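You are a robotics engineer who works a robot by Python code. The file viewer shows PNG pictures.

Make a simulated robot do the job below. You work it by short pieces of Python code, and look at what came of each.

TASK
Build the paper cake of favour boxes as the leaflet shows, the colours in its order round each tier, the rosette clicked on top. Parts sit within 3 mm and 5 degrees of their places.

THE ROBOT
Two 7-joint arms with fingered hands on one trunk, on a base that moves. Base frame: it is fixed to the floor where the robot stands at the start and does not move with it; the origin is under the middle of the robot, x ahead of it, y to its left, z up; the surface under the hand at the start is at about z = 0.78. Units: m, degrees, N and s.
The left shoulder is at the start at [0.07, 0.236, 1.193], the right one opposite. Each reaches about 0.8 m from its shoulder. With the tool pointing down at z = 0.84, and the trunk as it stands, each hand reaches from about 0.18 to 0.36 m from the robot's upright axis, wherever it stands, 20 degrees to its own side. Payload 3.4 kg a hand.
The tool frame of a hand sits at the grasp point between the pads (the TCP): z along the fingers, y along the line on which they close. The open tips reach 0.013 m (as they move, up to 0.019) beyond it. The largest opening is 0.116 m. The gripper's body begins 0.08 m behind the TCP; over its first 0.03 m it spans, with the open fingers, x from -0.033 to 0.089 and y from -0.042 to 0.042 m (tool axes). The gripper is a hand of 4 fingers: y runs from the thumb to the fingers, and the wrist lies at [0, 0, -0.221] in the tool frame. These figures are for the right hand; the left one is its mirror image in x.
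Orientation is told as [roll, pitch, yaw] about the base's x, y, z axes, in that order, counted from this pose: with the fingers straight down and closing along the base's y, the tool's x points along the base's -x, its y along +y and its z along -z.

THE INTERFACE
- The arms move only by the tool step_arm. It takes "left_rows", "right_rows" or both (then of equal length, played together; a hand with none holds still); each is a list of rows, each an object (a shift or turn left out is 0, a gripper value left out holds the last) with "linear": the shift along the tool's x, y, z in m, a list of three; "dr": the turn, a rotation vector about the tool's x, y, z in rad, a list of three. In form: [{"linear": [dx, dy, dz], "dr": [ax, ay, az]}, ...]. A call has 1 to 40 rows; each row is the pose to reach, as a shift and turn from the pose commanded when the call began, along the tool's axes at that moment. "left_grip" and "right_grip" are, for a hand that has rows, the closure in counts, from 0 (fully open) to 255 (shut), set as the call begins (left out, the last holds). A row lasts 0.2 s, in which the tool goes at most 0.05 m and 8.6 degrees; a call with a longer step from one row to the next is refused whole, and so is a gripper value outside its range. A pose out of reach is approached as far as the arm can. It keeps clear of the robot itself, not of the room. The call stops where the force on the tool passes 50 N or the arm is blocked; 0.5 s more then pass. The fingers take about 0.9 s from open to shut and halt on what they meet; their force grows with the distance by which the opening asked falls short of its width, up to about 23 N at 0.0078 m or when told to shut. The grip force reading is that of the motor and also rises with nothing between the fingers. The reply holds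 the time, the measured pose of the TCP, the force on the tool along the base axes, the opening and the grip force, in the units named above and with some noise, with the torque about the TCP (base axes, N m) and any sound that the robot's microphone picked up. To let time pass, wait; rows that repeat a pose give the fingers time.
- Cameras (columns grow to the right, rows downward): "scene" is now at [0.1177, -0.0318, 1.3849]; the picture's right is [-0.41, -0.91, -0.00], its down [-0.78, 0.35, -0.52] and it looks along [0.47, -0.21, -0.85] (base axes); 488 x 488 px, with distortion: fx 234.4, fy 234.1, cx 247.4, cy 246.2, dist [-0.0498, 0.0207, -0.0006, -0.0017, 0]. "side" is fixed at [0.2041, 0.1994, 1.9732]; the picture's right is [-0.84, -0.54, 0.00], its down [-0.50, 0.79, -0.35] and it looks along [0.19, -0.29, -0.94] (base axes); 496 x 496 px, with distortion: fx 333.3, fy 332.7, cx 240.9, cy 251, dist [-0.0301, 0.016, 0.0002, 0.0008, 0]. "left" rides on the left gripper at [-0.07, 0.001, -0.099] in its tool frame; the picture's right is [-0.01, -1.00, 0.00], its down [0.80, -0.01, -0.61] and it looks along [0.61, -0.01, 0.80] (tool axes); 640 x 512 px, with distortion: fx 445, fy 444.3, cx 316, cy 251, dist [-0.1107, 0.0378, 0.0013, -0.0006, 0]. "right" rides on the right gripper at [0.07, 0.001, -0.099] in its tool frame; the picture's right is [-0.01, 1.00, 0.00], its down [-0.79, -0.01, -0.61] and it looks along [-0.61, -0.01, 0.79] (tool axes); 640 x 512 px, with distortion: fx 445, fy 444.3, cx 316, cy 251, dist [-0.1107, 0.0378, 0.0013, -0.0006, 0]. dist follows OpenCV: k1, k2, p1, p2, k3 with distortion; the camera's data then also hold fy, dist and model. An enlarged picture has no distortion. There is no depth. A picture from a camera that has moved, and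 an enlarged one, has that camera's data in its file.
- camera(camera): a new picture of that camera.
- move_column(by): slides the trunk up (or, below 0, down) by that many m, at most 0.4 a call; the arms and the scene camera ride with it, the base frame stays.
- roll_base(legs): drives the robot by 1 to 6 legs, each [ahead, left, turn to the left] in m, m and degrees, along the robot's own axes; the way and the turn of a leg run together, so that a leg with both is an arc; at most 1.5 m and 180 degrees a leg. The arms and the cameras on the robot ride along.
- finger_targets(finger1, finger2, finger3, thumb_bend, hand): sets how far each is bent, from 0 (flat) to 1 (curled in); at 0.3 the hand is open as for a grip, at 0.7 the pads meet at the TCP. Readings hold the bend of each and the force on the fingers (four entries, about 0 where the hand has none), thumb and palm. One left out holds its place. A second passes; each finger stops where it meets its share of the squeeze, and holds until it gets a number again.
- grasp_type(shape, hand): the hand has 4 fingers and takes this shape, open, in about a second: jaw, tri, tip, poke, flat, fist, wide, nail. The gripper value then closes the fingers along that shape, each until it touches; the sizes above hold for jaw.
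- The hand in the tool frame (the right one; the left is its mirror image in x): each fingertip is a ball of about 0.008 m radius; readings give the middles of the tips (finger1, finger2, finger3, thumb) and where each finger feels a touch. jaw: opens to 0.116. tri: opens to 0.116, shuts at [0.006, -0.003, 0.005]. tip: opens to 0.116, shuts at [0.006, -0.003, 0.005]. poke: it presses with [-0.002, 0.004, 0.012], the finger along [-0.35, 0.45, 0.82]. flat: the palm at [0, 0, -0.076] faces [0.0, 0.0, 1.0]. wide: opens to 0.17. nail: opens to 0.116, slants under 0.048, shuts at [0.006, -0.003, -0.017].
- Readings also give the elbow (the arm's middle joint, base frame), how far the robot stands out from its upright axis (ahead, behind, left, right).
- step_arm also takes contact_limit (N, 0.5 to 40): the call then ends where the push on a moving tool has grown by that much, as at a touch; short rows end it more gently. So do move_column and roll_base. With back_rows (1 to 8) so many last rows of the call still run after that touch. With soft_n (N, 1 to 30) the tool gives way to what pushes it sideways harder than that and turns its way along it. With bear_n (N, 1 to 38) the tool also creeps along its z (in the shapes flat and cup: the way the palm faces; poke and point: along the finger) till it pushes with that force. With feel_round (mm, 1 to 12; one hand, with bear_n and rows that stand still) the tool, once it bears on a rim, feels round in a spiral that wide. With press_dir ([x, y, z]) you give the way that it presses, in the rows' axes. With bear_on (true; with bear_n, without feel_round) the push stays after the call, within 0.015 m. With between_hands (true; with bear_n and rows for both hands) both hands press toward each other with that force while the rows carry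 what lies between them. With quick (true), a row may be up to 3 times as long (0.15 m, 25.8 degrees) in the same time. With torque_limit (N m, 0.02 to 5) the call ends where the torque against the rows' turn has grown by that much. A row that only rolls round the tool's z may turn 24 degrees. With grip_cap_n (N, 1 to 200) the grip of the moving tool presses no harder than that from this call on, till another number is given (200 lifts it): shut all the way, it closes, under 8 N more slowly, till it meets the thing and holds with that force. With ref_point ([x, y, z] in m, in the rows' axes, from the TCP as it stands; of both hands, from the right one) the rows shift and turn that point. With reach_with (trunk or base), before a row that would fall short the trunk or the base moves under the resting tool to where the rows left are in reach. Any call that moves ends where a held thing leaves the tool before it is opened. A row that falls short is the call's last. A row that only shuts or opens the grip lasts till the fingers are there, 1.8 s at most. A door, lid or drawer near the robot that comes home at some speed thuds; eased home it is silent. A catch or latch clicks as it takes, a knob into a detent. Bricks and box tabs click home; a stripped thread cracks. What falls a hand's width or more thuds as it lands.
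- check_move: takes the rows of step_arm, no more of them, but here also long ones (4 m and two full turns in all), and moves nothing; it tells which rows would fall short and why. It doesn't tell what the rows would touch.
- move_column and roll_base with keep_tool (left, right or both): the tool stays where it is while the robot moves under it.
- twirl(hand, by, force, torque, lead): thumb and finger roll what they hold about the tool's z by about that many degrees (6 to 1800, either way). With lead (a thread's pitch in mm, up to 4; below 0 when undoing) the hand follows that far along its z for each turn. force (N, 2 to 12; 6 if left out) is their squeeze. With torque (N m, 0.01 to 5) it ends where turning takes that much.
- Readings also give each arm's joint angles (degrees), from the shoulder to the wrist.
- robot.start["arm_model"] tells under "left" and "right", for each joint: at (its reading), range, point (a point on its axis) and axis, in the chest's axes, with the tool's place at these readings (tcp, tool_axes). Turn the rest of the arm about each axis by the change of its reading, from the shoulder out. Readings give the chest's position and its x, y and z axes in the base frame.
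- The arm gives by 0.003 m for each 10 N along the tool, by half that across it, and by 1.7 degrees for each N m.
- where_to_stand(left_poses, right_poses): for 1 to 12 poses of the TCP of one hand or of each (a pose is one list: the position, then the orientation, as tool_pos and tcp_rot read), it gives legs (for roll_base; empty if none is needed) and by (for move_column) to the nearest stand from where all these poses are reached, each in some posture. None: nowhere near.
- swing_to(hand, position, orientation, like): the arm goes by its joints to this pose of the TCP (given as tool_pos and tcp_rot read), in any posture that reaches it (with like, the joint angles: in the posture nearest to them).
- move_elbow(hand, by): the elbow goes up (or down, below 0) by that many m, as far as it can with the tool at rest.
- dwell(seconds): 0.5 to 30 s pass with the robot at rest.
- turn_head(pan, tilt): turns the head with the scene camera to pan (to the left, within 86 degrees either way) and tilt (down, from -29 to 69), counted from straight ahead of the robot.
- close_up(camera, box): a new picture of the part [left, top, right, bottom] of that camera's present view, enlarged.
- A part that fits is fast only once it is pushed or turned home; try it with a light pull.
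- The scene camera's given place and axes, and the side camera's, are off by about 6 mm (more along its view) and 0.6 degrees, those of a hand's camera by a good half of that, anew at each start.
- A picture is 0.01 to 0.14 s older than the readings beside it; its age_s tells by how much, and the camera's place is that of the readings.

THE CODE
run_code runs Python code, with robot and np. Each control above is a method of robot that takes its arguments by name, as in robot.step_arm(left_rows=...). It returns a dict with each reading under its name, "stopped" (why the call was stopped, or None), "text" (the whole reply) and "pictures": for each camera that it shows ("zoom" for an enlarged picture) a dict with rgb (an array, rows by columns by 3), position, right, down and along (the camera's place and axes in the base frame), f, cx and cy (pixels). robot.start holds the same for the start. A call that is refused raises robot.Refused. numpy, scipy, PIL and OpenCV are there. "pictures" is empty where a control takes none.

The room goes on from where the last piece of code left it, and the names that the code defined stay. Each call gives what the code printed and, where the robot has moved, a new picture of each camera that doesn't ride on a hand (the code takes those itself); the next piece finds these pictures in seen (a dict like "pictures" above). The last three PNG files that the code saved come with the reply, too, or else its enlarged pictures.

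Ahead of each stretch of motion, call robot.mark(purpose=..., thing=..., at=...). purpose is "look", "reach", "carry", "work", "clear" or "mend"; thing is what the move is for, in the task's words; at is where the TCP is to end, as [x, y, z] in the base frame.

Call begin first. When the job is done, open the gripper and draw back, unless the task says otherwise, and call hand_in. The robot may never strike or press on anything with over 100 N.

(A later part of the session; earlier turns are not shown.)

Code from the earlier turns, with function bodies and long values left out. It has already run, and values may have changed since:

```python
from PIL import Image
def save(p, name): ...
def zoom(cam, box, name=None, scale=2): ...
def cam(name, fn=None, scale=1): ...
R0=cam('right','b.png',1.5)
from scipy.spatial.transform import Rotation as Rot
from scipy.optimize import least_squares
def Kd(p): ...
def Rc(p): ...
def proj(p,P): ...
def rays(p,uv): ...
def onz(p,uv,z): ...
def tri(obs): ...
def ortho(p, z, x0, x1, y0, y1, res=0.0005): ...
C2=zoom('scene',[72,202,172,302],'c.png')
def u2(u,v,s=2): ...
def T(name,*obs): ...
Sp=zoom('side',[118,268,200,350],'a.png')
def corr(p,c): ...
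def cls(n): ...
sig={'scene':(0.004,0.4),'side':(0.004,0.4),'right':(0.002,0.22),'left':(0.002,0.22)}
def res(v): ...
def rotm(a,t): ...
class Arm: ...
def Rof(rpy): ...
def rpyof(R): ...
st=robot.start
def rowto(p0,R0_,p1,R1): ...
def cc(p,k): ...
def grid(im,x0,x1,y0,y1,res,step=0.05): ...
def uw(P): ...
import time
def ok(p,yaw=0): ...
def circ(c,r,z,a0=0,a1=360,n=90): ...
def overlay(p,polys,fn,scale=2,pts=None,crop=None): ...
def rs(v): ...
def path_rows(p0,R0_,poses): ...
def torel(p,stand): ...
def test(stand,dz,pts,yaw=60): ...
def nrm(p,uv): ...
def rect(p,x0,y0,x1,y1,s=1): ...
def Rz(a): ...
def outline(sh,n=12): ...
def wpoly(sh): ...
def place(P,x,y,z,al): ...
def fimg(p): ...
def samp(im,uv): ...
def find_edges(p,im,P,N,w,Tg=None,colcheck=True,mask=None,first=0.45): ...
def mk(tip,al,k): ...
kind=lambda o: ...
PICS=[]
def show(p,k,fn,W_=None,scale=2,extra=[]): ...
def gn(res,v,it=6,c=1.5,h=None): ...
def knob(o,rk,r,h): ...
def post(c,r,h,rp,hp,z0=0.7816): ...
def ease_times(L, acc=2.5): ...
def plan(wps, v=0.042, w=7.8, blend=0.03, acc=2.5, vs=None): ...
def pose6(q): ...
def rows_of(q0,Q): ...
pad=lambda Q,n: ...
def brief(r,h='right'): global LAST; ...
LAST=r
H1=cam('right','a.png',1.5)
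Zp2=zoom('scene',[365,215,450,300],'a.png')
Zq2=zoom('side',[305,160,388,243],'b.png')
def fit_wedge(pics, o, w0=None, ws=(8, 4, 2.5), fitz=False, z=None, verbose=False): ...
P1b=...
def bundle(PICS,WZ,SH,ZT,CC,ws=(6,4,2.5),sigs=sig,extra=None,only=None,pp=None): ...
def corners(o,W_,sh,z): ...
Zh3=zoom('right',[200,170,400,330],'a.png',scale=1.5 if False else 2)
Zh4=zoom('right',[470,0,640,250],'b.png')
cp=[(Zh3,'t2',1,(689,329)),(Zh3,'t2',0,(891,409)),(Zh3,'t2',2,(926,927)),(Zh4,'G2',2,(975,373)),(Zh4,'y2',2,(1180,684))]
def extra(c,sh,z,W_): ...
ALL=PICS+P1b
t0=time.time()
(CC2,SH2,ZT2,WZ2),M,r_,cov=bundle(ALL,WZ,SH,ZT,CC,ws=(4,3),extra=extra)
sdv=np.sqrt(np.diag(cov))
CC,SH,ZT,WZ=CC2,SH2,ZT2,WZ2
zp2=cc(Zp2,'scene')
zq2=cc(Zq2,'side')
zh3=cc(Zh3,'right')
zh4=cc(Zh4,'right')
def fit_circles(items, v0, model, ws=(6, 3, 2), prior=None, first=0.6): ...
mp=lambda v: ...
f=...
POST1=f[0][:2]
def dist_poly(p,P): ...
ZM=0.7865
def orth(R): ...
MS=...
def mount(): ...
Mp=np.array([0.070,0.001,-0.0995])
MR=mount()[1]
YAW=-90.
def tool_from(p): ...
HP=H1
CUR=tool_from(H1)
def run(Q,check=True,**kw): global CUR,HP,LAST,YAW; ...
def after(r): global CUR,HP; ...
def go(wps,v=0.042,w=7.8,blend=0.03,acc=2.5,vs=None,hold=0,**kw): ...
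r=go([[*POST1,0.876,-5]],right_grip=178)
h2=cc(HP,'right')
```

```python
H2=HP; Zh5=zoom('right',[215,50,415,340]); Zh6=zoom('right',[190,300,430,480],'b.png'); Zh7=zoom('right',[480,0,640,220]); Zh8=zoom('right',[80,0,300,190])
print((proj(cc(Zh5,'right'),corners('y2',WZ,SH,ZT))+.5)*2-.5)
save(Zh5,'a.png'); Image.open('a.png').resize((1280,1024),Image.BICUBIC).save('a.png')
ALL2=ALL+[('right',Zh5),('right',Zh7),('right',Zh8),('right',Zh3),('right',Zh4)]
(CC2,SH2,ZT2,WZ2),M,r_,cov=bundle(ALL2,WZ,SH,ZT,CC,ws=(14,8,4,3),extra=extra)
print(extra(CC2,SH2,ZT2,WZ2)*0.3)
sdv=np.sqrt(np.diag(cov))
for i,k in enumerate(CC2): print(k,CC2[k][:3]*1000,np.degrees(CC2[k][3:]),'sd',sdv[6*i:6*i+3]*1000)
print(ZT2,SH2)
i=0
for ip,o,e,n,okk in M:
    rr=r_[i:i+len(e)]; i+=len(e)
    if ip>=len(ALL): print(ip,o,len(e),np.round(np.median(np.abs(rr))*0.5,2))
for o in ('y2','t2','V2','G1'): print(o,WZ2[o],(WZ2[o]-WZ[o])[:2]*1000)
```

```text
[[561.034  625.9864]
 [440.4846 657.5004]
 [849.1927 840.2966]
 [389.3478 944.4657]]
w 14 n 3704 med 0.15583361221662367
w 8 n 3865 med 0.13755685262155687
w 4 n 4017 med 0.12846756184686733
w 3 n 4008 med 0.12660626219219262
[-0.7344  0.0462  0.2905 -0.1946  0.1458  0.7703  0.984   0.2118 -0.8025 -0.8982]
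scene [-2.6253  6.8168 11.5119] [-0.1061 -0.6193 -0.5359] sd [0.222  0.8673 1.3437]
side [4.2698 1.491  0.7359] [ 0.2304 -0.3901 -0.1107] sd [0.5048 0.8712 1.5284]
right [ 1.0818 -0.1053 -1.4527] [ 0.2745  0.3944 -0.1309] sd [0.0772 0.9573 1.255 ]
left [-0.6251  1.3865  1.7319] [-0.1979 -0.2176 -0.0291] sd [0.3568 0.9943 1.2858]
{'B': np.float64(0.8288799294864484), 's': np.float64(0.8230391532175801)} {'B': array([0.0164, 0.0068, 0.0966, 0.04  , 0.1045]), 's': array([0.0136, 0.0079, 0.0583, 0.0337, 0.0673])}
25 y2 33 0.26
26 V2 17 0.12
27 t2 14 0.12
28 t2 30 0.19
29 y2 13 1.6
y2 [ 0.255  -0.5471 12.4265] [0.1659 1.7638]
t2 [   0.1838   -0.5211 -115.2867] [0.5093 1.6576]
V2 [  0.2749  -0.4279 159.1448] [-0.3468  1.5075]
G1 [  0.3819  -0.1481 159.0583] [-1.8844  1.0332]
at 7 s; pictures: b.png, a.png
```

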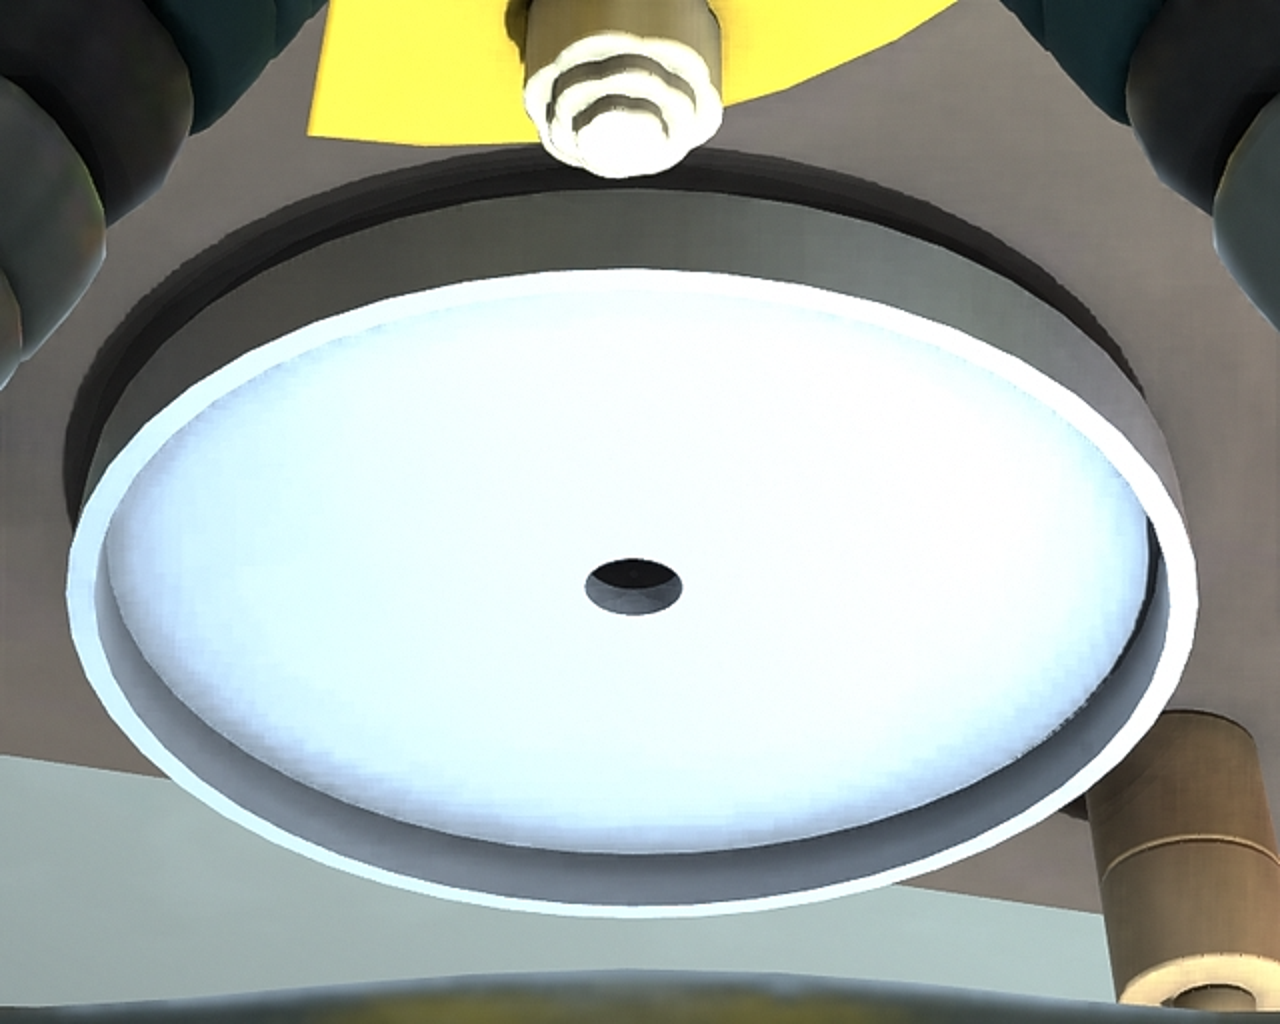

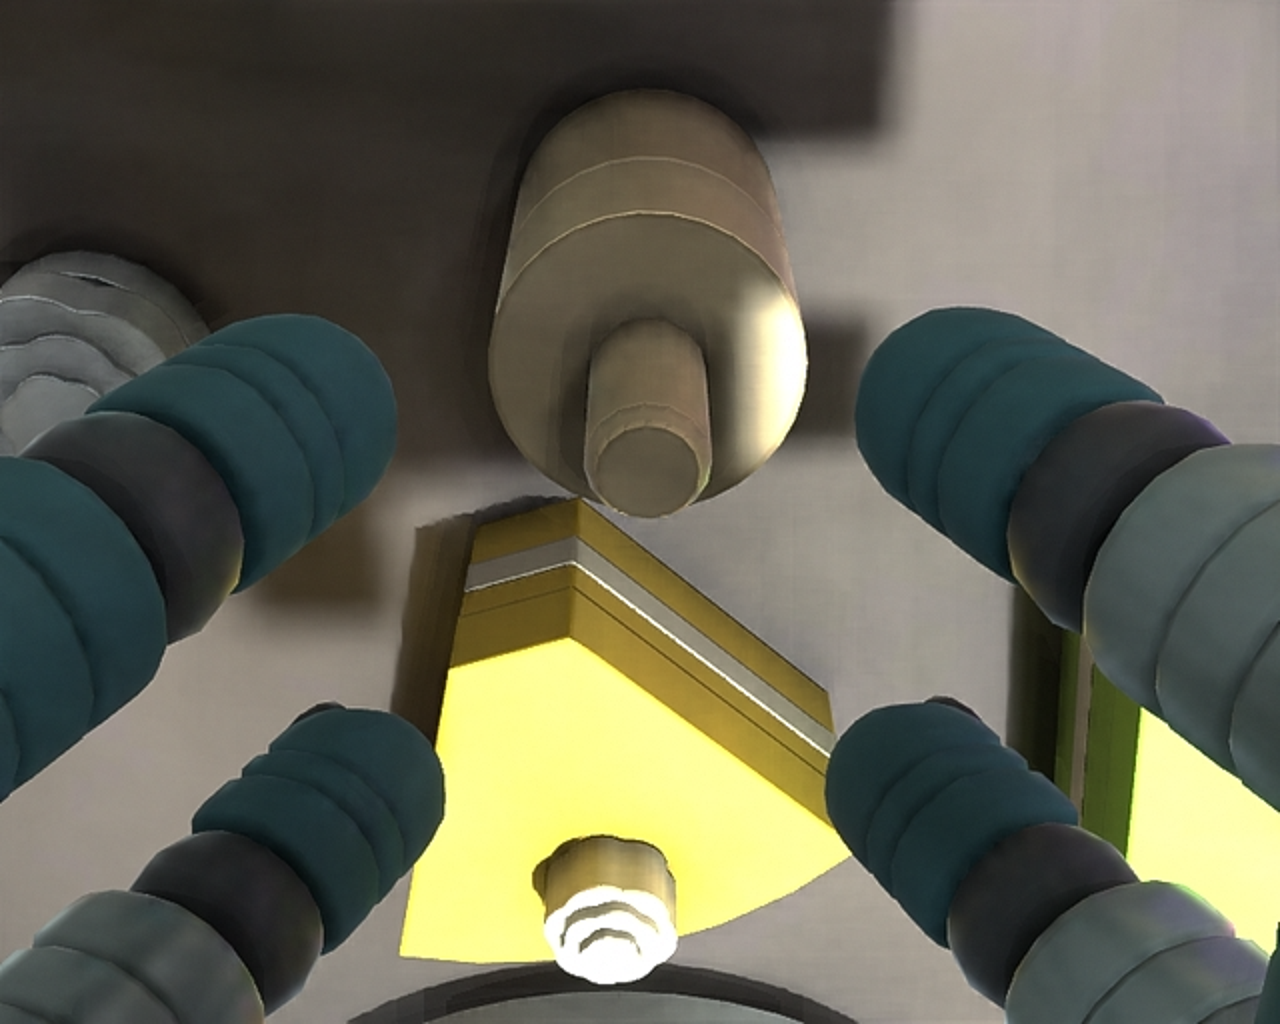

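```python
def in_tool(p,t=None):
    # the picture's camera in the tool frame, uncorrected
    q=dict(p); q['position']=Mp.copy(); q['right'],q['down'],q['along']=MR.T; return q
sil={'thumb':[(300,314),(345,324),(380,355),(398,410),(388,460),(360,495)],'f1':[(960,307),(910,318),(875,352),(855,410),(865,460),(890,495)],
     'f3':[(360,707),(400,718),(432,748),(445,790),(436,825)],'f2':[(910,702),(865,714),(838,742),(825,785),(835,825)]}
for c in (CC['right'],CC2['right'],np.zeros(6)):
    q=corr(in_tool(Zh5),c); print(q['position'])
    for k,l in sil.items():
        D=rays(q,[u2(*x) for x in l]); a=np.linalg.lstsq(D,np.ones(len(D)),rcond=None)[0]; ca=1/np.linalg.norm(a); d=a*ca; ang=np.arccos(ca)
        x=0.019 if k in('thumb','f1') else -0.019; t=(x-q['position'][0])/d[0]
        t2=(0.005-q['position'][2])/d[2]
        print('  ',k,'at x',q['position']+t*d,'r',round(t*np.sin(ang),4),' at z',q['position']+t2*d,round(t2*np.sin(ang),4))
```

```text
[ 0.07    0.0024 -0.1013]
   thumb at x [ 0.019  -0.0235  0.004 ] r 0.0073  at z [ 0.0185 -0.0237  0.005 ] 0.0074
   f1 at x [0.019  0.0256 0.0031] r 0.0077  at z [0.0181 0.0261 0.005 ] 0.0079
   f3 at x [-0.019  -0.0238  0.0054] r 0.0076  at z [-0.0187 -0.0238  0.005 ] 0.0076
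   f2 at x [-0.019   0.026   0.0055] r 0.0076  at z [-0.0186  0.0259  0.005 ] 0.0076
[ 0.071   0.0021 -0.1006]
   thumb at x [ 0.019  -0.0236  0.0061] r 0.0074  at z [ 0.0195 -0.0234  0.005 ] 0.0073
   f1 at x [0.019  0.0263 0.0056] r 0.0079  at z [0.0193 0.0261 0.005 ] 0.0078
   f3 at x [-0.019  -0.0236  0.0068] r 0.0076  at z [-0.0175 -0.0232  0.005 ] 0.0075
   f2 at x [-0.019   0.0266  0.0071] r 0.0077  at z [-0.0173  0.0262  0.005 ] 0.0075
[ 0.07    0.001  -0.0995]
   thumb at x [ 0.019  -0.0248  0.0042] r 0.0072  at z [ 0.0186 -0.025   0.005 ] 0.0073
   f1 at x [0.019  0.0237 0.0033] r 0.0076  at z [0.0181 0.0241 0.005 ] 0.0077
   f3 at x [-0.019  -0.0253  0.0058] r 0.0075  at z [-0.0183 -0.0251  0.005 ] 0.0075
   f2 at x [-0.019   0.0241  0.0059] r 0.0076  at z [-0.0182  0.0239  0.005 ] 0.0075
at 7 s; pictures: none, as the robot has not moved
```

```python
FT=[(Zh5,{'thumb':(0.019,-0.0254,0.005),'f1':(0.019,0.025,0.005),'f3':(-0.019,-0.0254,0.005),'f2':(-0.019,0.025,0.005)},sil)]
def finger_res(c):
    r=[]
    for p,tp,sl in FT:
        q=corr(in_tool(p),c)
        for k,l in sl.items():
            D=rays(q,[u2(*x) for x in l]); d=np.linalg.norm(np.cross(D,np.array(tp[k])-q['position']),axis=1); r.append((d-0.0076)/0.0008)
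    return np.concatenate(r)
def stopkey(k,p): return (k,)+tuple(np.round(p['position'],4))
def shift(q,d,piv):
    q=dict(q); R=Rot.from_rotvec(d[3:]).as_matrix(); q['position']=piv+R@(q['position']-piv)+d[:3]
    for k in('right','down','along'): q[k]=R@q[k]
    return q
def bundle(PICS,WZ,SH,ZT,CC,ws=(4,3),sigs=sig,cpts=(),sp=(0.0004,0.05)):
    on=list(WZ); cams=[k for k in CC]; stops=sorted({stopkey(k,p) for k,p in PICS if k!='side'})
    def unpack(v):
        i=0; c={}
        for k in cams: c[k]=v[i:i+6]; i+=6
        sh={'B':v[i:i+5],'s':v[i+5:i+10]}; z={'B':v[i+10],'s':v[i+11]}; i+=12
        W_={o:v[i+3*j:i+3*j+3] for j,o in enumerate(on)}; i+=3*len(on)
        return c,sh,z,W_,{s:v[i+6*j:i+6*j+6] for j,s in enumerate(stops)}
    def Qof(k,p,c,S):
        q=corr(p,c[k]); s=stopkey(k,p)
        return shift(q,S[s],q['position']) if s in S else q
    v=np.r_[np.concatenate([CC[k] for k in cams]),SH['B'],SH['s'],ZT['B'],ZT['s'],np.concatenate([WZ[o] for o in on]),np.zeros(6*len(stops))]
    for w in ws:
        c,sh,z,W_,S=unpack(v); M=[]; W0={o:W_[o].copy() for o in on}
        for ip,(k,p) in enumerate(PICS):
            im=fimg(p); q=Qof(k,p,c,S)
            for o in on:
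                P,N=outline(sh[kind(o)]); Pw=place(P,*W_[o][:2],z[kind(o)],W_[o][2]); Nw=N@Rz(W_[o][2]).T
                e,n,okk=find_edges(q,im,Pw,Nw,w)
                if okk.sum()>=10: M.append((ip,o,e[okk],n[okk],okk))
        def res(v):
            c,sh,z,W_,S=unpack(v); Ps={k:outline(sh[k])[0] for k in 'Bs'}; Q=[Qof(k,p,c,S) for k,p in PICS]; r=[]
            for ip,o,e,n,okk in M:
                r.append(((proj(Q[ip],place(Ps[kind(o)][okk],*W_[o][:2],z[kind(o)],W_[o][2]))-e)*n).sum(1)/0.5)
            nd=sum(len(x) for x in r)
            for p,o,i,uv in cpts: r.append((proj(Qof('right',p,c,S),corners(o,W_,sh,z)[i])[0]-u2(*uv))/0.6)
            r.append(finger_res(c['right']))
            for k in cams: r.append(c[k][:3]/sigs[k][0]/np.array([1,1,1.5])); r.append(c[k][3:]/np.radians(sigs[k][1]))
            for s in S: r.append(S[s][:3]/sp[0]); r.append(S[s][3:]/np.radians(sp[1]))
            r.append([(sh['B'][0]-sh['B'][1]/np.tan(np.radians(22.5)))/1e-6,(sh['s'][0]-sh['s'][1]/np.tan(np.radians(30)))/1e-6])
            for o in on: r.append((W_[o]-W0[o])*[50,50,0.1])
            return np.concatenate(r),nd
        v,r,cov=gn(res,v,it=3,c=max(1,w/2)); print('w',w,'n',len(r),'med',np.median(np.abs(r))*0.5)
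    return unpack(v),M,r,cov
(CC3,SH3,ZT3,WZ3,S3),M,r_,cov=bundle(ALL2,WZ2,SH2,ZT2,CC2,cpts=cp)
sdv=np.sqrt(np.diag(cov))
for i,k in enumerate(CC3): print(k,CC3[k][:3]*1000,np.degrees(CC3[k][3:]),'sd',sdv[6*i:6*i+3]*1000,np.degrees(sdv[6*i+3:6*i+6]))
for s in S3: print(s[0],np.array(s[1:]),S3[s][:3]*1000,np.degrees(S3[s][3:]))
print(ZT3,SH3,np.round(finger_res(CC3['right'])*0.8,1))
```

```text
w 4 n 4074 med 0.11873319704006224
w 3 n 4066 med 0.11705769612088762
scene [-3.6332  4.5069 11.0257] [-0.1682 -0.4262 -0.3679] sd [0.8386 0.6989 1.0254] [0.0396 0.064  0.0906]
side [0.3754 0.7717 0.4694] [ 0.2845 -0.1935  0.0601] sd [1.2261 0.9387 1.9711] [0.0298 0.0418 0.0925]
right [ 0.6731  1.1281 -3.0119] [ 0.3563  0.0789 -0.0086] sd [0.2333 0.2876 0.6502] [0.0409 0.0704 0.0828]
left [0.7612 1.4019 0.3436] [-0.1664 -0.294   0.1519] sd [0.9122 0.8841 0.8763] [0.067  0.0861 0.0918]
left [ 0.4761 -0.0686  1.1521] [-0.0479 -0.0309  0.0293] [ 0.0072  0.0087 -0.0155]
right [ 0.1632 -0.5197  0.9763] [-0.7436 -0.0376 -0.0753] [-0.0013  0.0472  0.0153]
right [ 0.1733 -0.425   0.9846] [ 0.4322 -0.6248  0.2074] [-0.0607  0.0063 -0.0348]
right [ 0.2081 -0.3849  1.1948] [ 0.3627  0.6515 -0.0916] [0.0442 0.0272 0.0414]
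scene [ 0.1154 -0.0295  1.3849] [0.1064 0.0187 0.0198] [-0.0032  0.0139  0.0087]
scene [ 0.1177 -0.0318  1.3849] [-0.1032  0.0198 -0.0849] [ 0.0067 -0.0126 -0.0004]
{'B': np.float64(0.8300852939182706), 's': np.float64(0.8240695508554912)} {'B': array([0.0164, 0.0068, 0.0966, 0.04  , 0.1045]), 's': array([0.0137, 0.0079, 0.0584, 0.0338, 0.0674])} [-0.4  0.1  0.3  0.3  0.4  0.4 -0.3 -0.2 -0.4 -0.2  0.1  0.6  0.2  0.4  0.5  0.7  0.4  0.3  0.1 -0.2 -0.3 -0.4]
at 7 s; pictures: none, as the robot has not moved
```

```python
CC,SH,ZT,WZ=CC3,SH3,ZT3,WZ3; ZM=ZT['B']-0.0416
zh5=cc(Zh5,'right'); zh6=cc(Zh6,'right')
mp=lambda v:[np.array([v[0],v[1],ZM,v[2]]),np.array([v[0],v[1],v[3],v[2]]),np.array([v[0],v[1],v[4],v[5]])]
c=onz(zh5,u2(648,362),0.831)[0]; print(c,onz(zh5,u2(649,471),0.852))
f=fit_circles([(zh5,0,120,230,1),(zh5,1,40,310,1),(zh5,2,-180,180,1)],[c[0],c[1],0.016,0.831,0.852,0.005],mp,ws=(8,5,3,2)); print(f[:4])
v=f[0]; POST1=v[:2].copy()
overlay(zh5,[circ(c,c[3],c[2]) for c in mp(v)],'a.png')
msp=lambda v:[np.array([v[0],v[1],ZM,v[2]]),np.array([v[0],v[1],v[3],v[2]]),np.array([v[0],v[1],v[3],v[4]]),np.array([v[0],v[1],v[5],v[4]]),np.array([v[0],v[1],v[5],v[6]])]
c=onz(zh6,u2(634,587),ZM+0.005)[0]; print(c)
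f=fit_circles([(zh6,0,130,230,1),(zh6,1,-180,180,1),(zh6,2,-60,60,-1),(zh6,3,-50,50,1),(zh6,4,-180,180,-1)],[c[0],c[1],0.073,ZM+0.012,0.069,ZM+0.005,0.0065],msp,ws=(10,6,4,2),first=0.7); print(f[:4],ZM)
SPL=f[0].copy(); _=overlay(zh6,[circ(c,c[3],c[2]) for c in msp(SPL)],'b.png')
print(CUR)
```

```text
[ 0.2289 -0.5249  0.831 ] [[ 0.2303 -0.5249  0.852 ]]
(array([ 0.2295, -0.525 ,  0.0164,  0.8318,  0.8538,  0.0047]), 147, 152, 0.13535647507538306)
[ 0.4436 -0.5508  0.7935]
(array([ 0.4428, -0.5508,  0.0746,  0.801 ,  0.0743,  0.794 ,  0.0067]), 149, 181, 0.2365015250670537) 0.7884852939182706
[ 0.2331 -0.5269  0.877  -4.8542 -0.1584 -0.1233]
at 7 s; pictures: a.png, b.png
```

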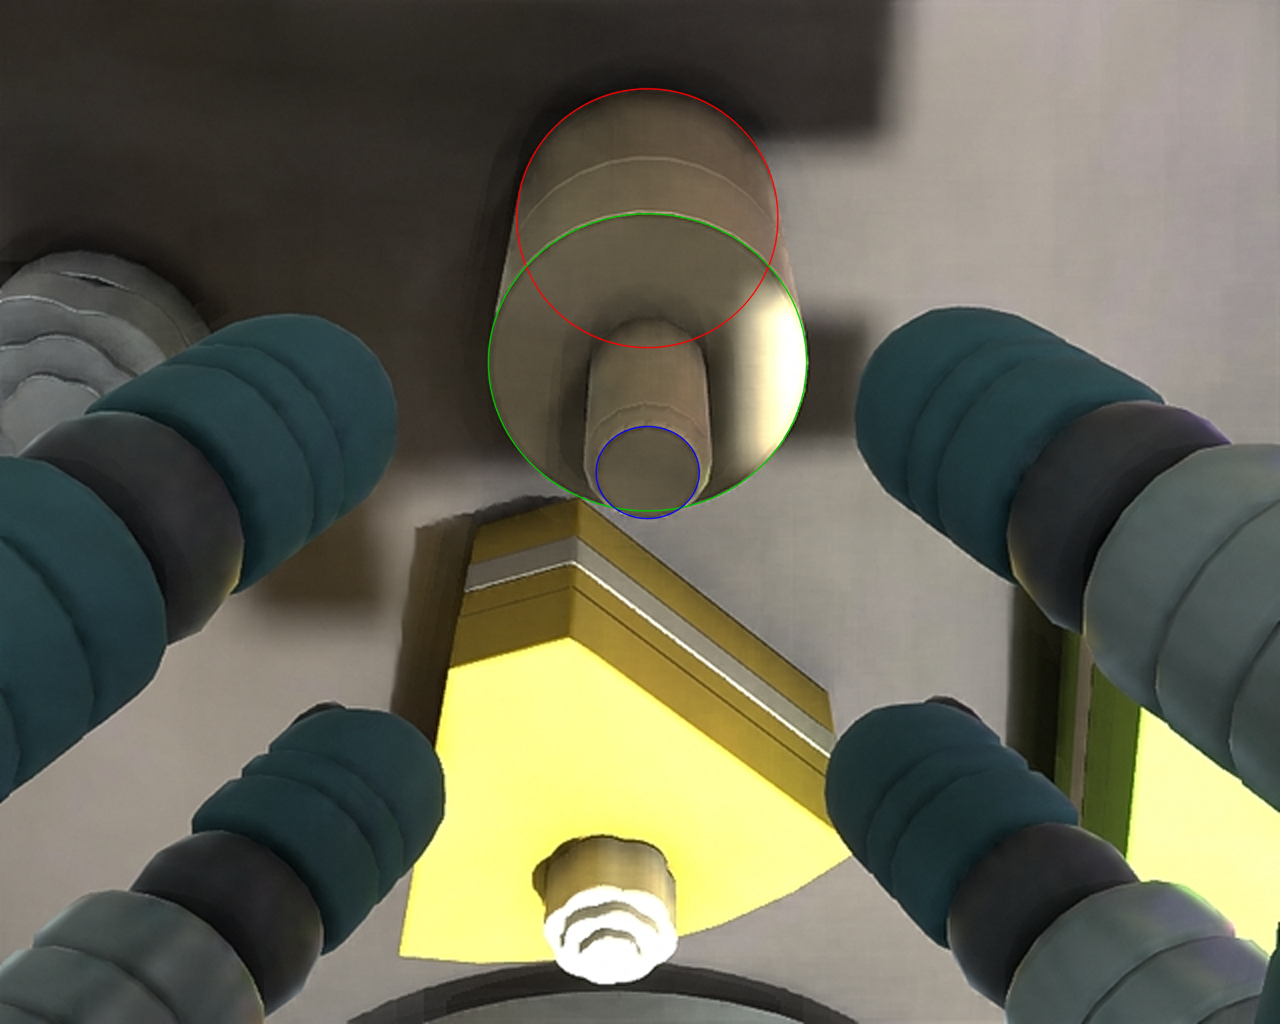

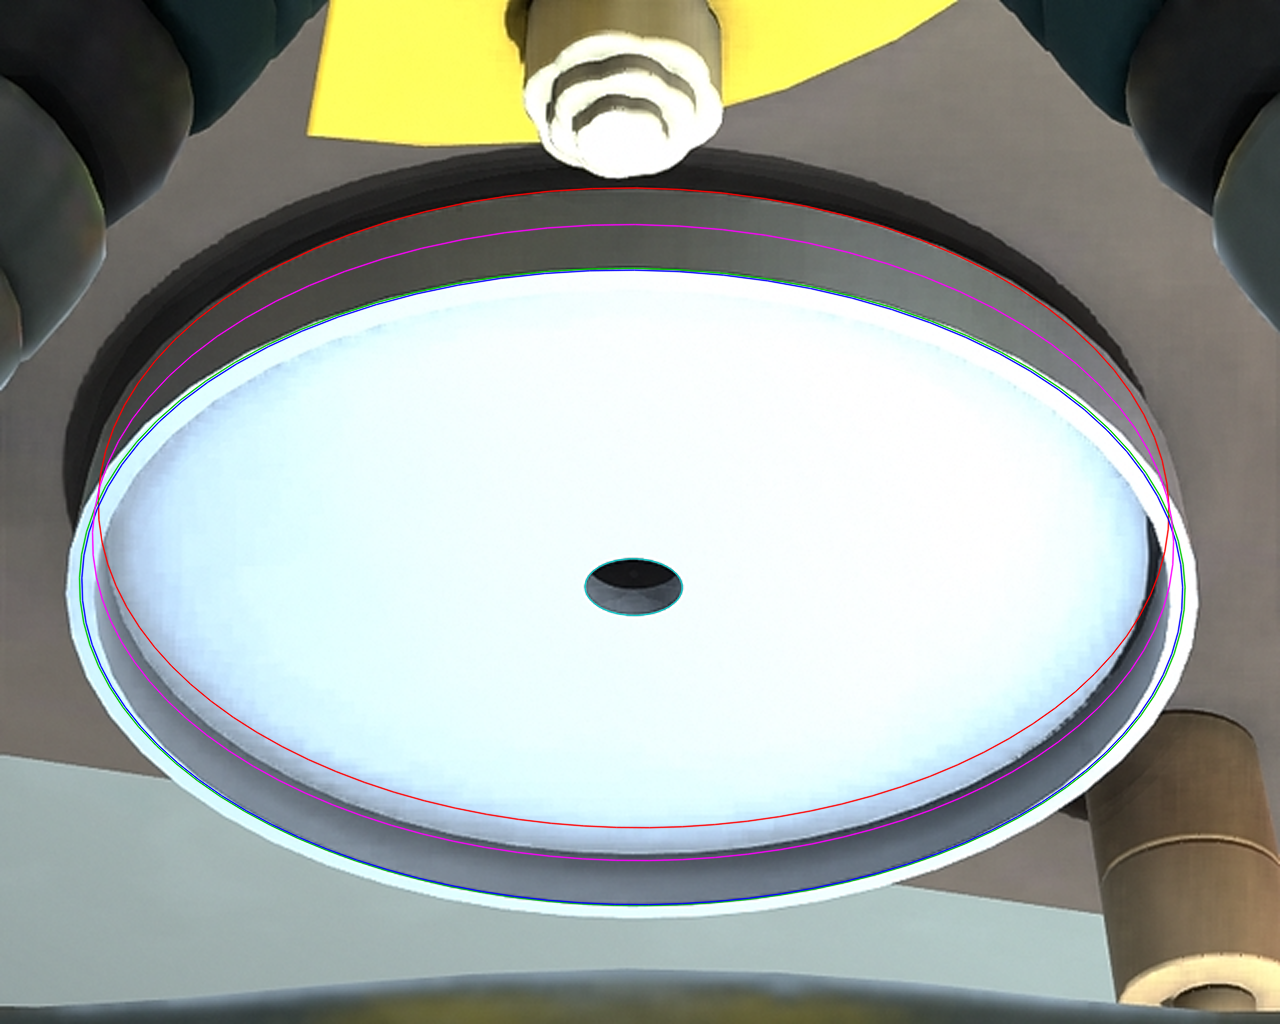

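```python
r=go([[*POST1,0.824,-5]],v=0.02)
def grip(c,cap=None,n=1):
    kw={} if cap is None else {'grip_cap_n':cap}
    r=robot.step_arm(right_rows=[{'linear':[0,0,0],'dr':[0,0,0]}]*n,right_grip=c,**kw); after(r); print('   tips',r['right_fingertips']); return r
if np.linalg.norm(CUR[:2]-POST1)<0.0025:
    r=grip(255,12)
save(HP,'a.png'); G1p=zoom('right',[200,120,440,360],'b.png')
```

```text
t 8.8 stop None pos [0.227, -0.5249, 0.8259] rot [-0.1, 0.1, -5.4] F [0.1, 0.1, 0.2] T [-0.04, -0.01, 0.0] w 0.0344 gf 0.1
   q [53.9, 114.9, -94.7, 115.0, 87.9, -49.7, -84.4] elbow [-0.0045, -0.4971, 1.2449] chest [0.0019, -0.0007, 1.1919] ff [0.0, 0.0, 0.0, 0.0, 0.0, 0.0]
   >> right joints allow a turn about the tool's z of: [250.0, -80.0]
   rows 6 err mm [-2.2 -0.8  1.4] deg [-0.38 -0.12  0.1 ]
t 10.4 stop None pos [0.227, -0.525, 0.8259] rot [-0.1, 0.1, -5.4] F [0.3, -0.4, 0.2] T [0.01, 0.0, 0.02] w 0.0102 gf 12.4
   q [53.9, 114.9, -94.7, 115.0, 87.8, -49.7, -84.4] elbow [-0.0045, -0.4971, 1.2449] chest [0.0018, -0.0007, 1.1919] ff [11.2, 10.2, 13.7, 0.1, 10.2, 0.0]
   >> right joints allow a turn about the tool's z of: [250.0, -80.0]
   tips [[0.0188, 0.0099, 0.0033], [-0.0182, 0.011, 0.0041], [-0.0189, -0.0111, 0.0044], [0.0193, -0.0076, 0.0036]]
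at 10 s; pictures: scene, side, a.png, b.png
```

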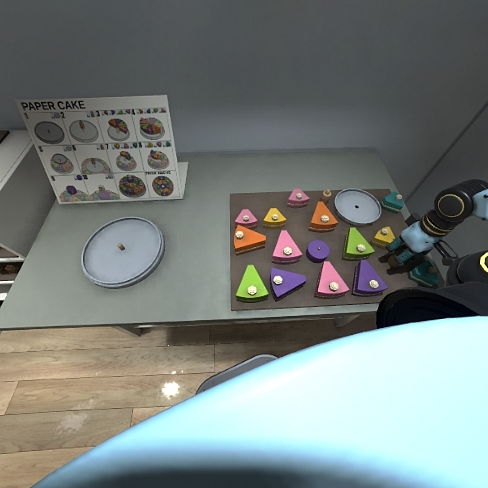

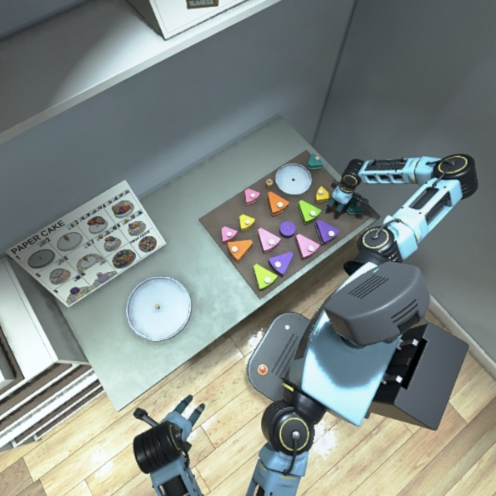

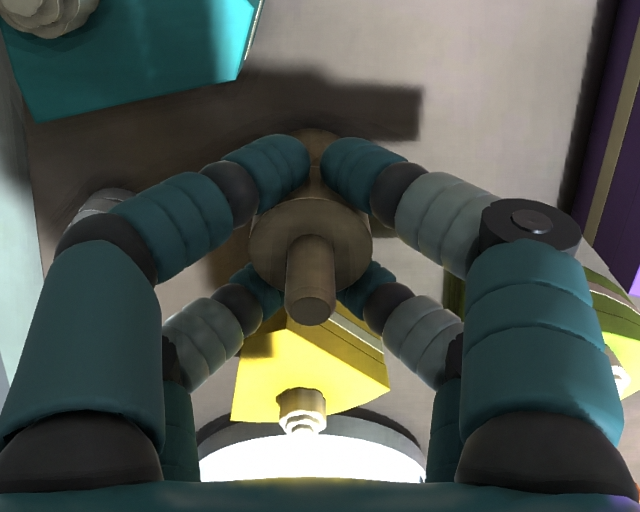

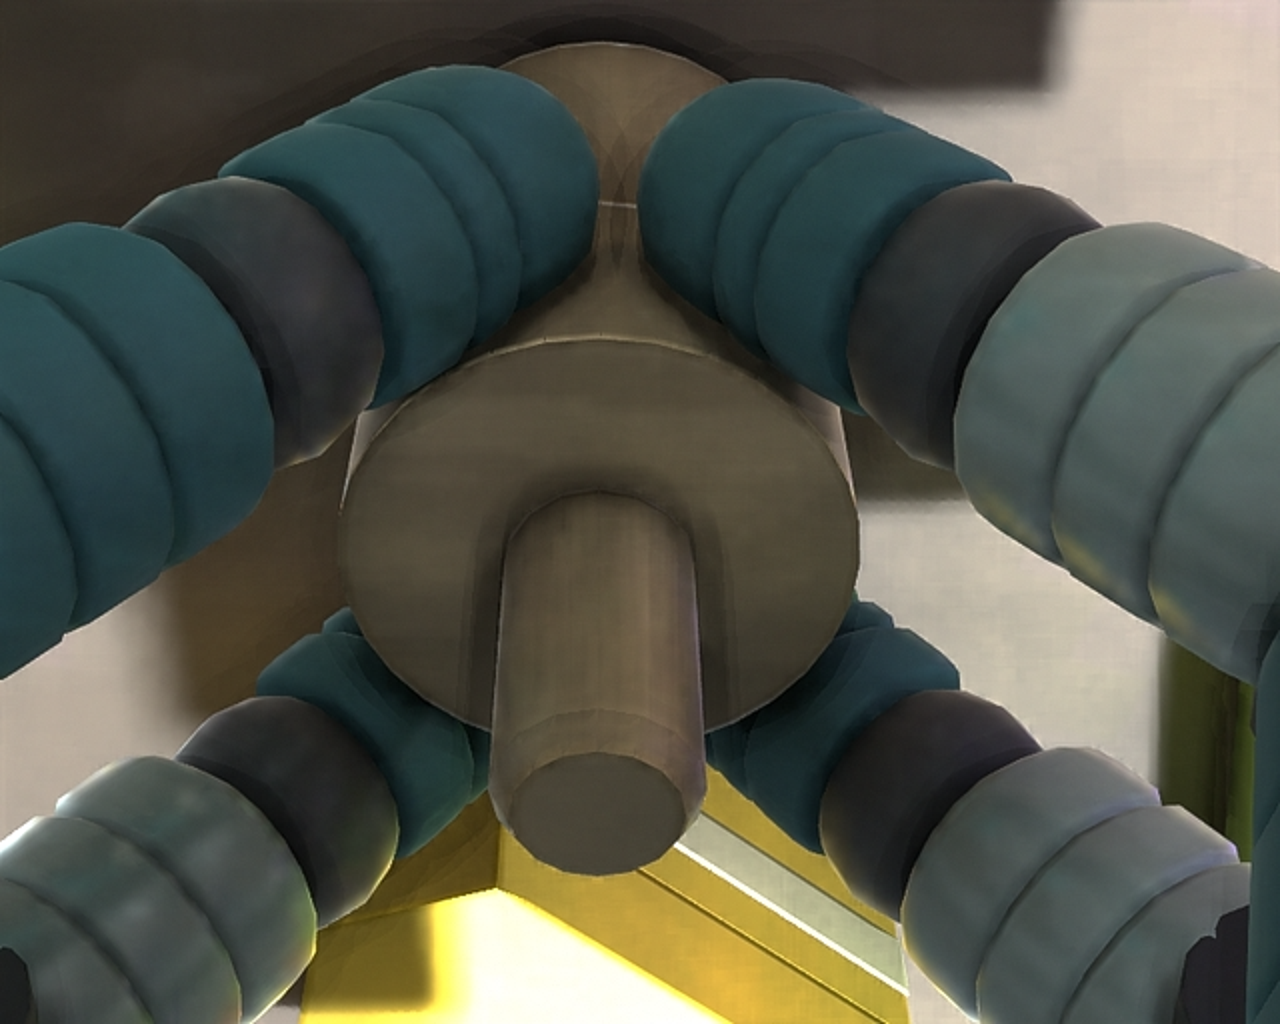

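```python
c2=cc(zoom('scene',[74,204,172,300]),'scene'); sp=cc(zoom('side',[118,268,200,350]),'side')
# cx,cy, rim inner r, rim top z, floor z, rim outer r, peg top z
mpl=lambda v:[np.array([v[0],v[1],v[3],v[2]]),np.array([v[0],v[1],v[4],v[2]]),np.array([v[0],v[1],v[3],v[5]]),np.array([v[0],v[1],v[6],0.0047])]
X,e=tri([(cc(C2,'scene'),u2(462,419)),(cc(Sp,'side'),u2(471,456))]); print(X,e)
v0=[X[0],X[1],0.107,X[2]-0.015,X[2]-0.022,0.111,X[2]]
f=fit_circles([(c2,0,-30,80,-1),(c2,1,-30,80,1),(c2,2,-180,180,1),(sp,0,-60,50,-1),(sp,1,-60,50,1),(sp,2,120,240,1),(sp,3,-180,180,1),(c2,3,-180,180,1)],v0,mpl,ws=(4,3,2,1.5),first=0.9); print(f[:4])
PL=f[0].copy()
overlay(c2,[circ(c,c[3],c[2]) for c in mpl(PL)],'a.png'); overlay(sp,[circ(c,c[3],c[2]) for c in mpl(PL)],'b.png')
robot.mark(purpose='carry',thing='big centre post',at=[PL[0],PL[1],PL[4]+0.0375])
r=go([[CUR[0],CUR[1],0.91,-5],[0.42,-0.36,0.915,-5],[0.49,-0.14,0.915,-5]],blend=[0,0.03,0.12,0],vs=[0.03,0.042,0.042])
save(HP,'c.png')
```

```text
[0.5788 0.1658 0.8198] [0.00026380947896892626, 0.00026380947896900307]
(array([0.5788, 0.1658, 0.107 , 0.805 , 0.7971, 0.1112, 0.8203]), 278, 324, 0.21873208991108567)
t 15.0 stop None pos [0.4886, -0.1378, 0.9158] rot [-0.1, 0.0, -4.8] F [-0.5, 0.0, -0.5] T [0.02, -0.01, 0.01] w 0.01 gf 11.9
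   q [68.1, 35.8, -72.1, 95.3, 72.7, -96.1, -29.4] elbow [0.2962, -0.3733, 1.1136] chest [0.0009, 0.0015, 1.1954] ff [14.3, 13.0, 16.0, 0.1, 13.1, 0.0]
   >> right joints allow a turn about the tool's z of: [210.0, -140.0]
   rows 17 err mm [-1.   0.4  1.2] deg [ 0.08 -0.12  0.06]
at 15 s; pictures: scene, side, a.png, b.png, c.png
```

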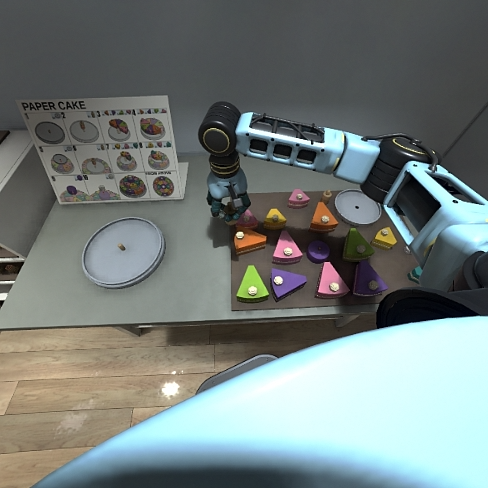

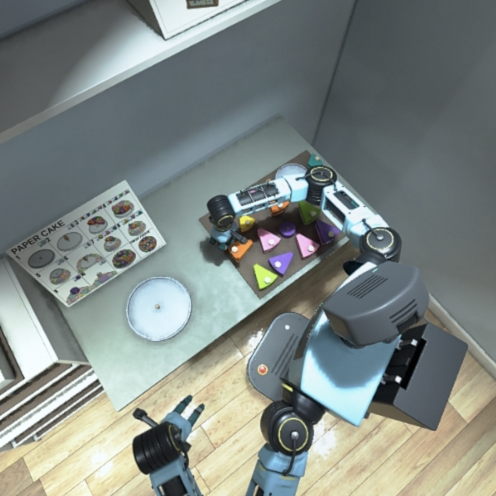

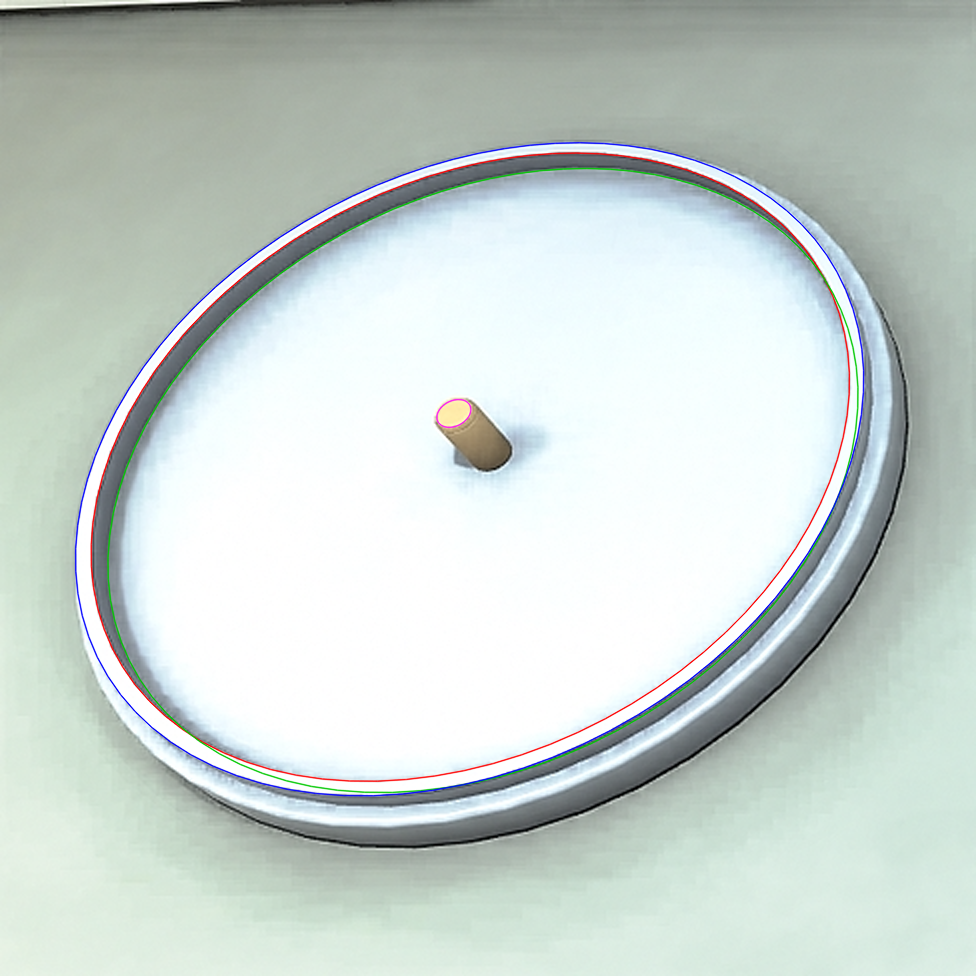

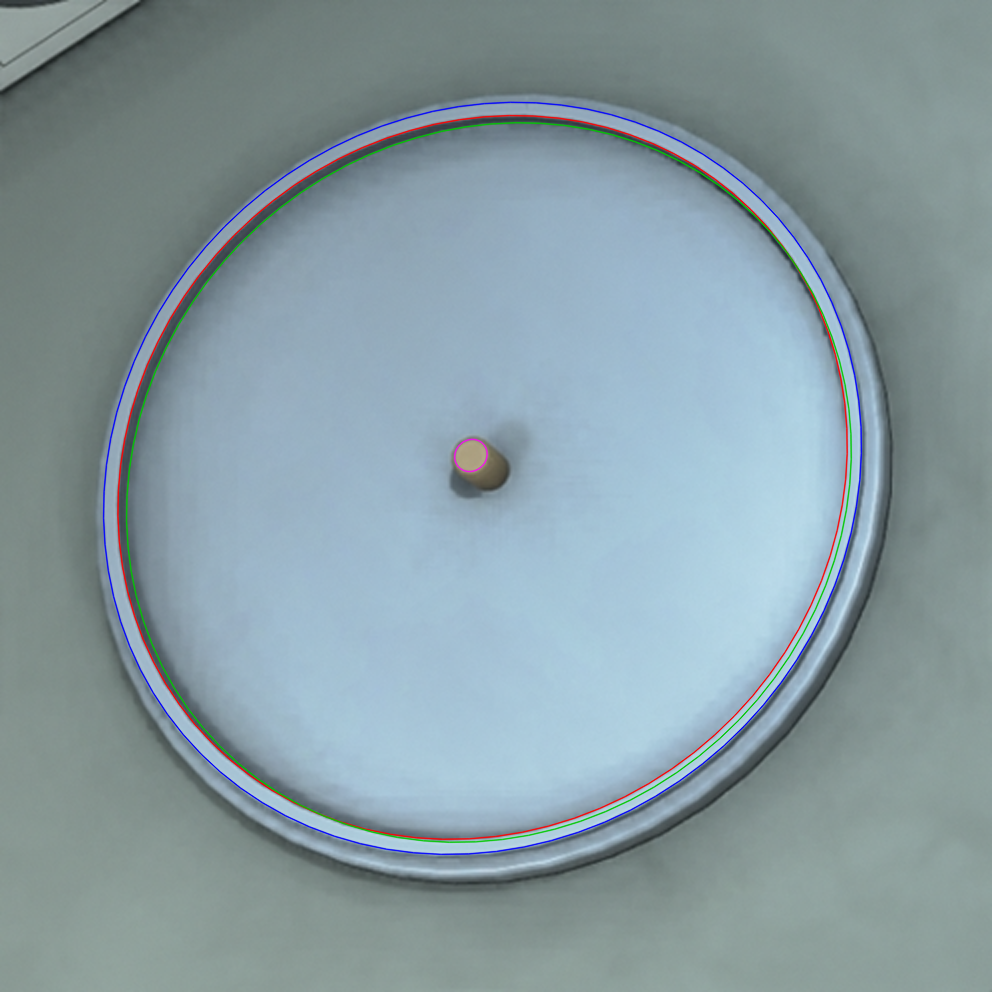

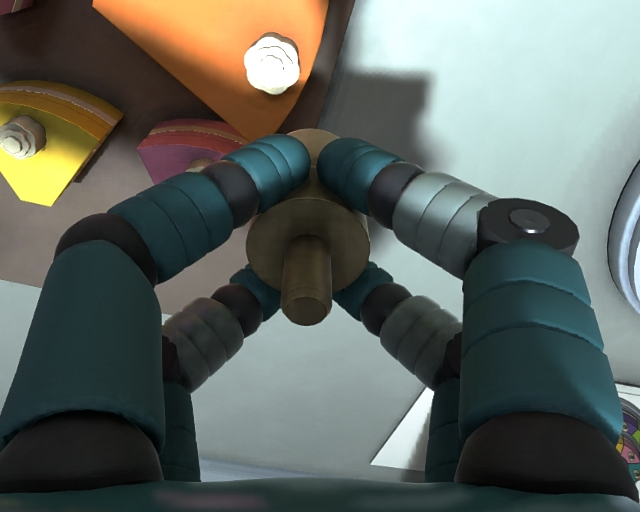

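```python
Zh9=zoom('right',[70,0,350,170]); Zh10=zoom('right',[0,60,240,230]); Zin=zoom('right',[200,110,440,350])
ALL2+= [('right',Zh9),('right',Zh10)]
for o in ('O1','y1','p1'):
    f=fit_wedge([cc(Zh9,'right'),cc(Zh10,'right')],o); print(o,None if f is None else (np.round((f[0][:2]-WZ[o][:2])*1000,1),round(f[0][2]-WZ[o][2],2),f[1:]))
r=robot.roll_base(legs=[[0.08,0.296,0]]); after(r); print(r['robot x, y, heading'],CUR)
save(HP,'a.png')
```

```text
O1 (array([ 1.3, -1. ]), np.float64(-0.04), (34, 42, 0.14273510623911473))
y1 (array([ 1.4, -2.2]), np.float64(0.03), (31, 35, 0.1232835749728823))
p1 (array([ 1.4, -1.6]), np.float64(0.01), (30, 32, 0.1024241180999485))
t 17.0 stop None pos [0.5697, 0.1567, 0.915] rot [-0.2, 0.1, -4.9] F [-0.3, 0.4, 0.4] T [-0.04, 0.02, 0.0] w 0.01 gf 12.3
   q [68.0, 36.2, -72.0, 95.5, 72.7, -96.0, -29.5] elbow [0.3721, -0.081, 1.1133] chest [0.0838, 0.3016, 1.1946] ff [14.3, 13.0, 16.1, 0.1, 12.9, 0.0]
[0.0817, 0.2971, -0.0] [ 0.5698  0.1567  0.9159 -5.019  -0.3679  0.1007]
at 17 s; pictures: scene, side, a.png
```

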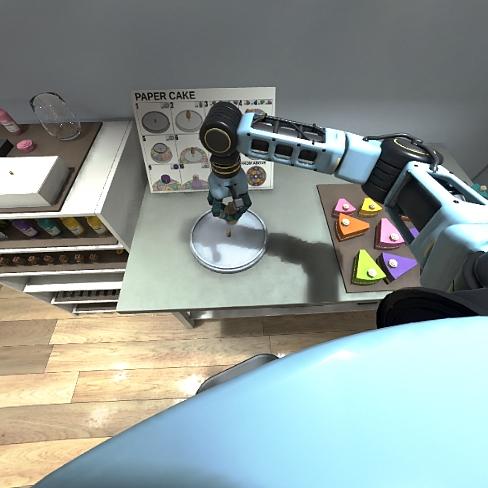

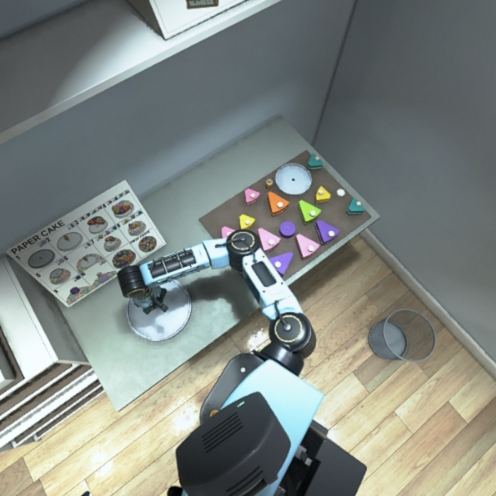

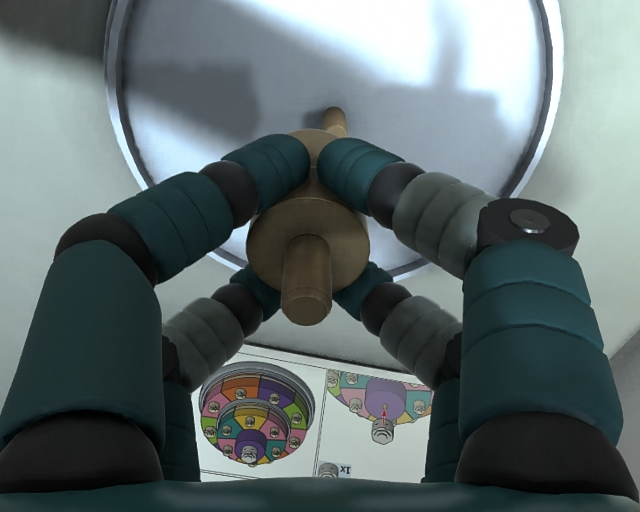

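```python
HPa=HP; Zi=zoom('right',[200,90,440,340]); Zl_=zoom('right',[80,0,330,290]); Zr_=zoom('right',[340,0,590,290])
hp=cc(HP,'right'); zi=cc(Zi,'right'); zl=cc(Zl_,'right'); zr=cc(Zr_,'right')
mpl=lambda v:[np.array([v[0],v[1],v[3],v[2]]),np.array([v[0],v[1],v[4],v[2]]),np.array([v[0],v[1],v[3],v[5]]),np.array([v[0],v[1],v[6],0.0047]),np.array([v[0],v[1],v[4],0.006])]
overlay(hp,[circ(c,c[3],c[2]) for c in mpl(PL)],'a.png',scale=2)
def fit_axis(items,v0,geom,ws=(6,3,2),prior=None,first=0.6):
    # a body of revolution: v = x,y,z,tilt about x,tilt about y (+ extras); geom(v) -> list of (height, radius)
    v=np.array(v0,float); prior=np.array(prior,float)
    def pts(u,ci,N):
        h,r=geom(u)[ci]; R=Rot.from_rotvec([u[3],u[4],0]).as_matrix(); return (N*r+[0,0,h])@R.T+u[:3]
    for w in ws:
        M=[]
        for q,ci,a0,a1,sg in items:
            n=max(8,int(abs(a1-a0)/5)); an=np.radians(np.linspace(a0,a1,n)); N=np.c_[np.cos(an),np.sin(an),np.zeros(n)]
            e,nn,okk=find_edges(q,fimg(q),pts(v,ci,N),N*sg,w,colcheck=False,first=first)
            if okk.sum()>3: M.append((q,ci,N[okk],e[okk],nn[okk]))
        def res(u):
            r=np.concatenate([((proj(q,pts(u,ci,N))-e)*nn).sum(1)/0.5 for q,ci,N,e,nn in M]); return np.r_[r,(u-v0)/prior],len(r)
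        v,r,cov=gn(res,v,c=max(1,w/2))
    an=np.radians(np.linspace(0,360,90)); N=np.c_[np.cos(an),np.sin(an),0*an]
    return v,int((np.abs(r)<2).sum()),len(r),float(np.median(np.abs(r))*0.5),[pts(v,i,N) for i in range(len(geom(v)))],np.sqrt(np.diag(cov))
gp=lambda v:[(0,0.0164),(0.0433,0.0164),(0.0653,0.0047)]
f=fit_axis([(zi,0,145,205,1),(zi,1,-180,180,1),(zi,2,-180,180,1)],[CUR[0],CUR[1],CUR[2]-0.037,0,0],gp,ws=(14,8,4,2),prior=[0.01,0.01,0.01,0.1,0.1]); print(f[:4],f[5])
print('bottom rel. tool (world axes)',f[0][:3]-CUR[:3],'tilt',np.degrees(f[0][3:]))
INH=f[0].copy(); _=overlay(zi,f[4]+[circ(c,c[3],c[2]) for c in mpl(PL)[3:]],'b.png')
```

```text
(array([0.569 , 0.1558, 0.8816, 0.0014, 0.015 ]), 123, 146, 0.17048608757696515) [0.     0.     0.     0.0007 0.0007]
bottom rel. tool (world axes) [-0.0008 -0.0008 -0.0343] tilt [0.0823 0.8581]
at 17 s; pictures: a.png, b.png
```

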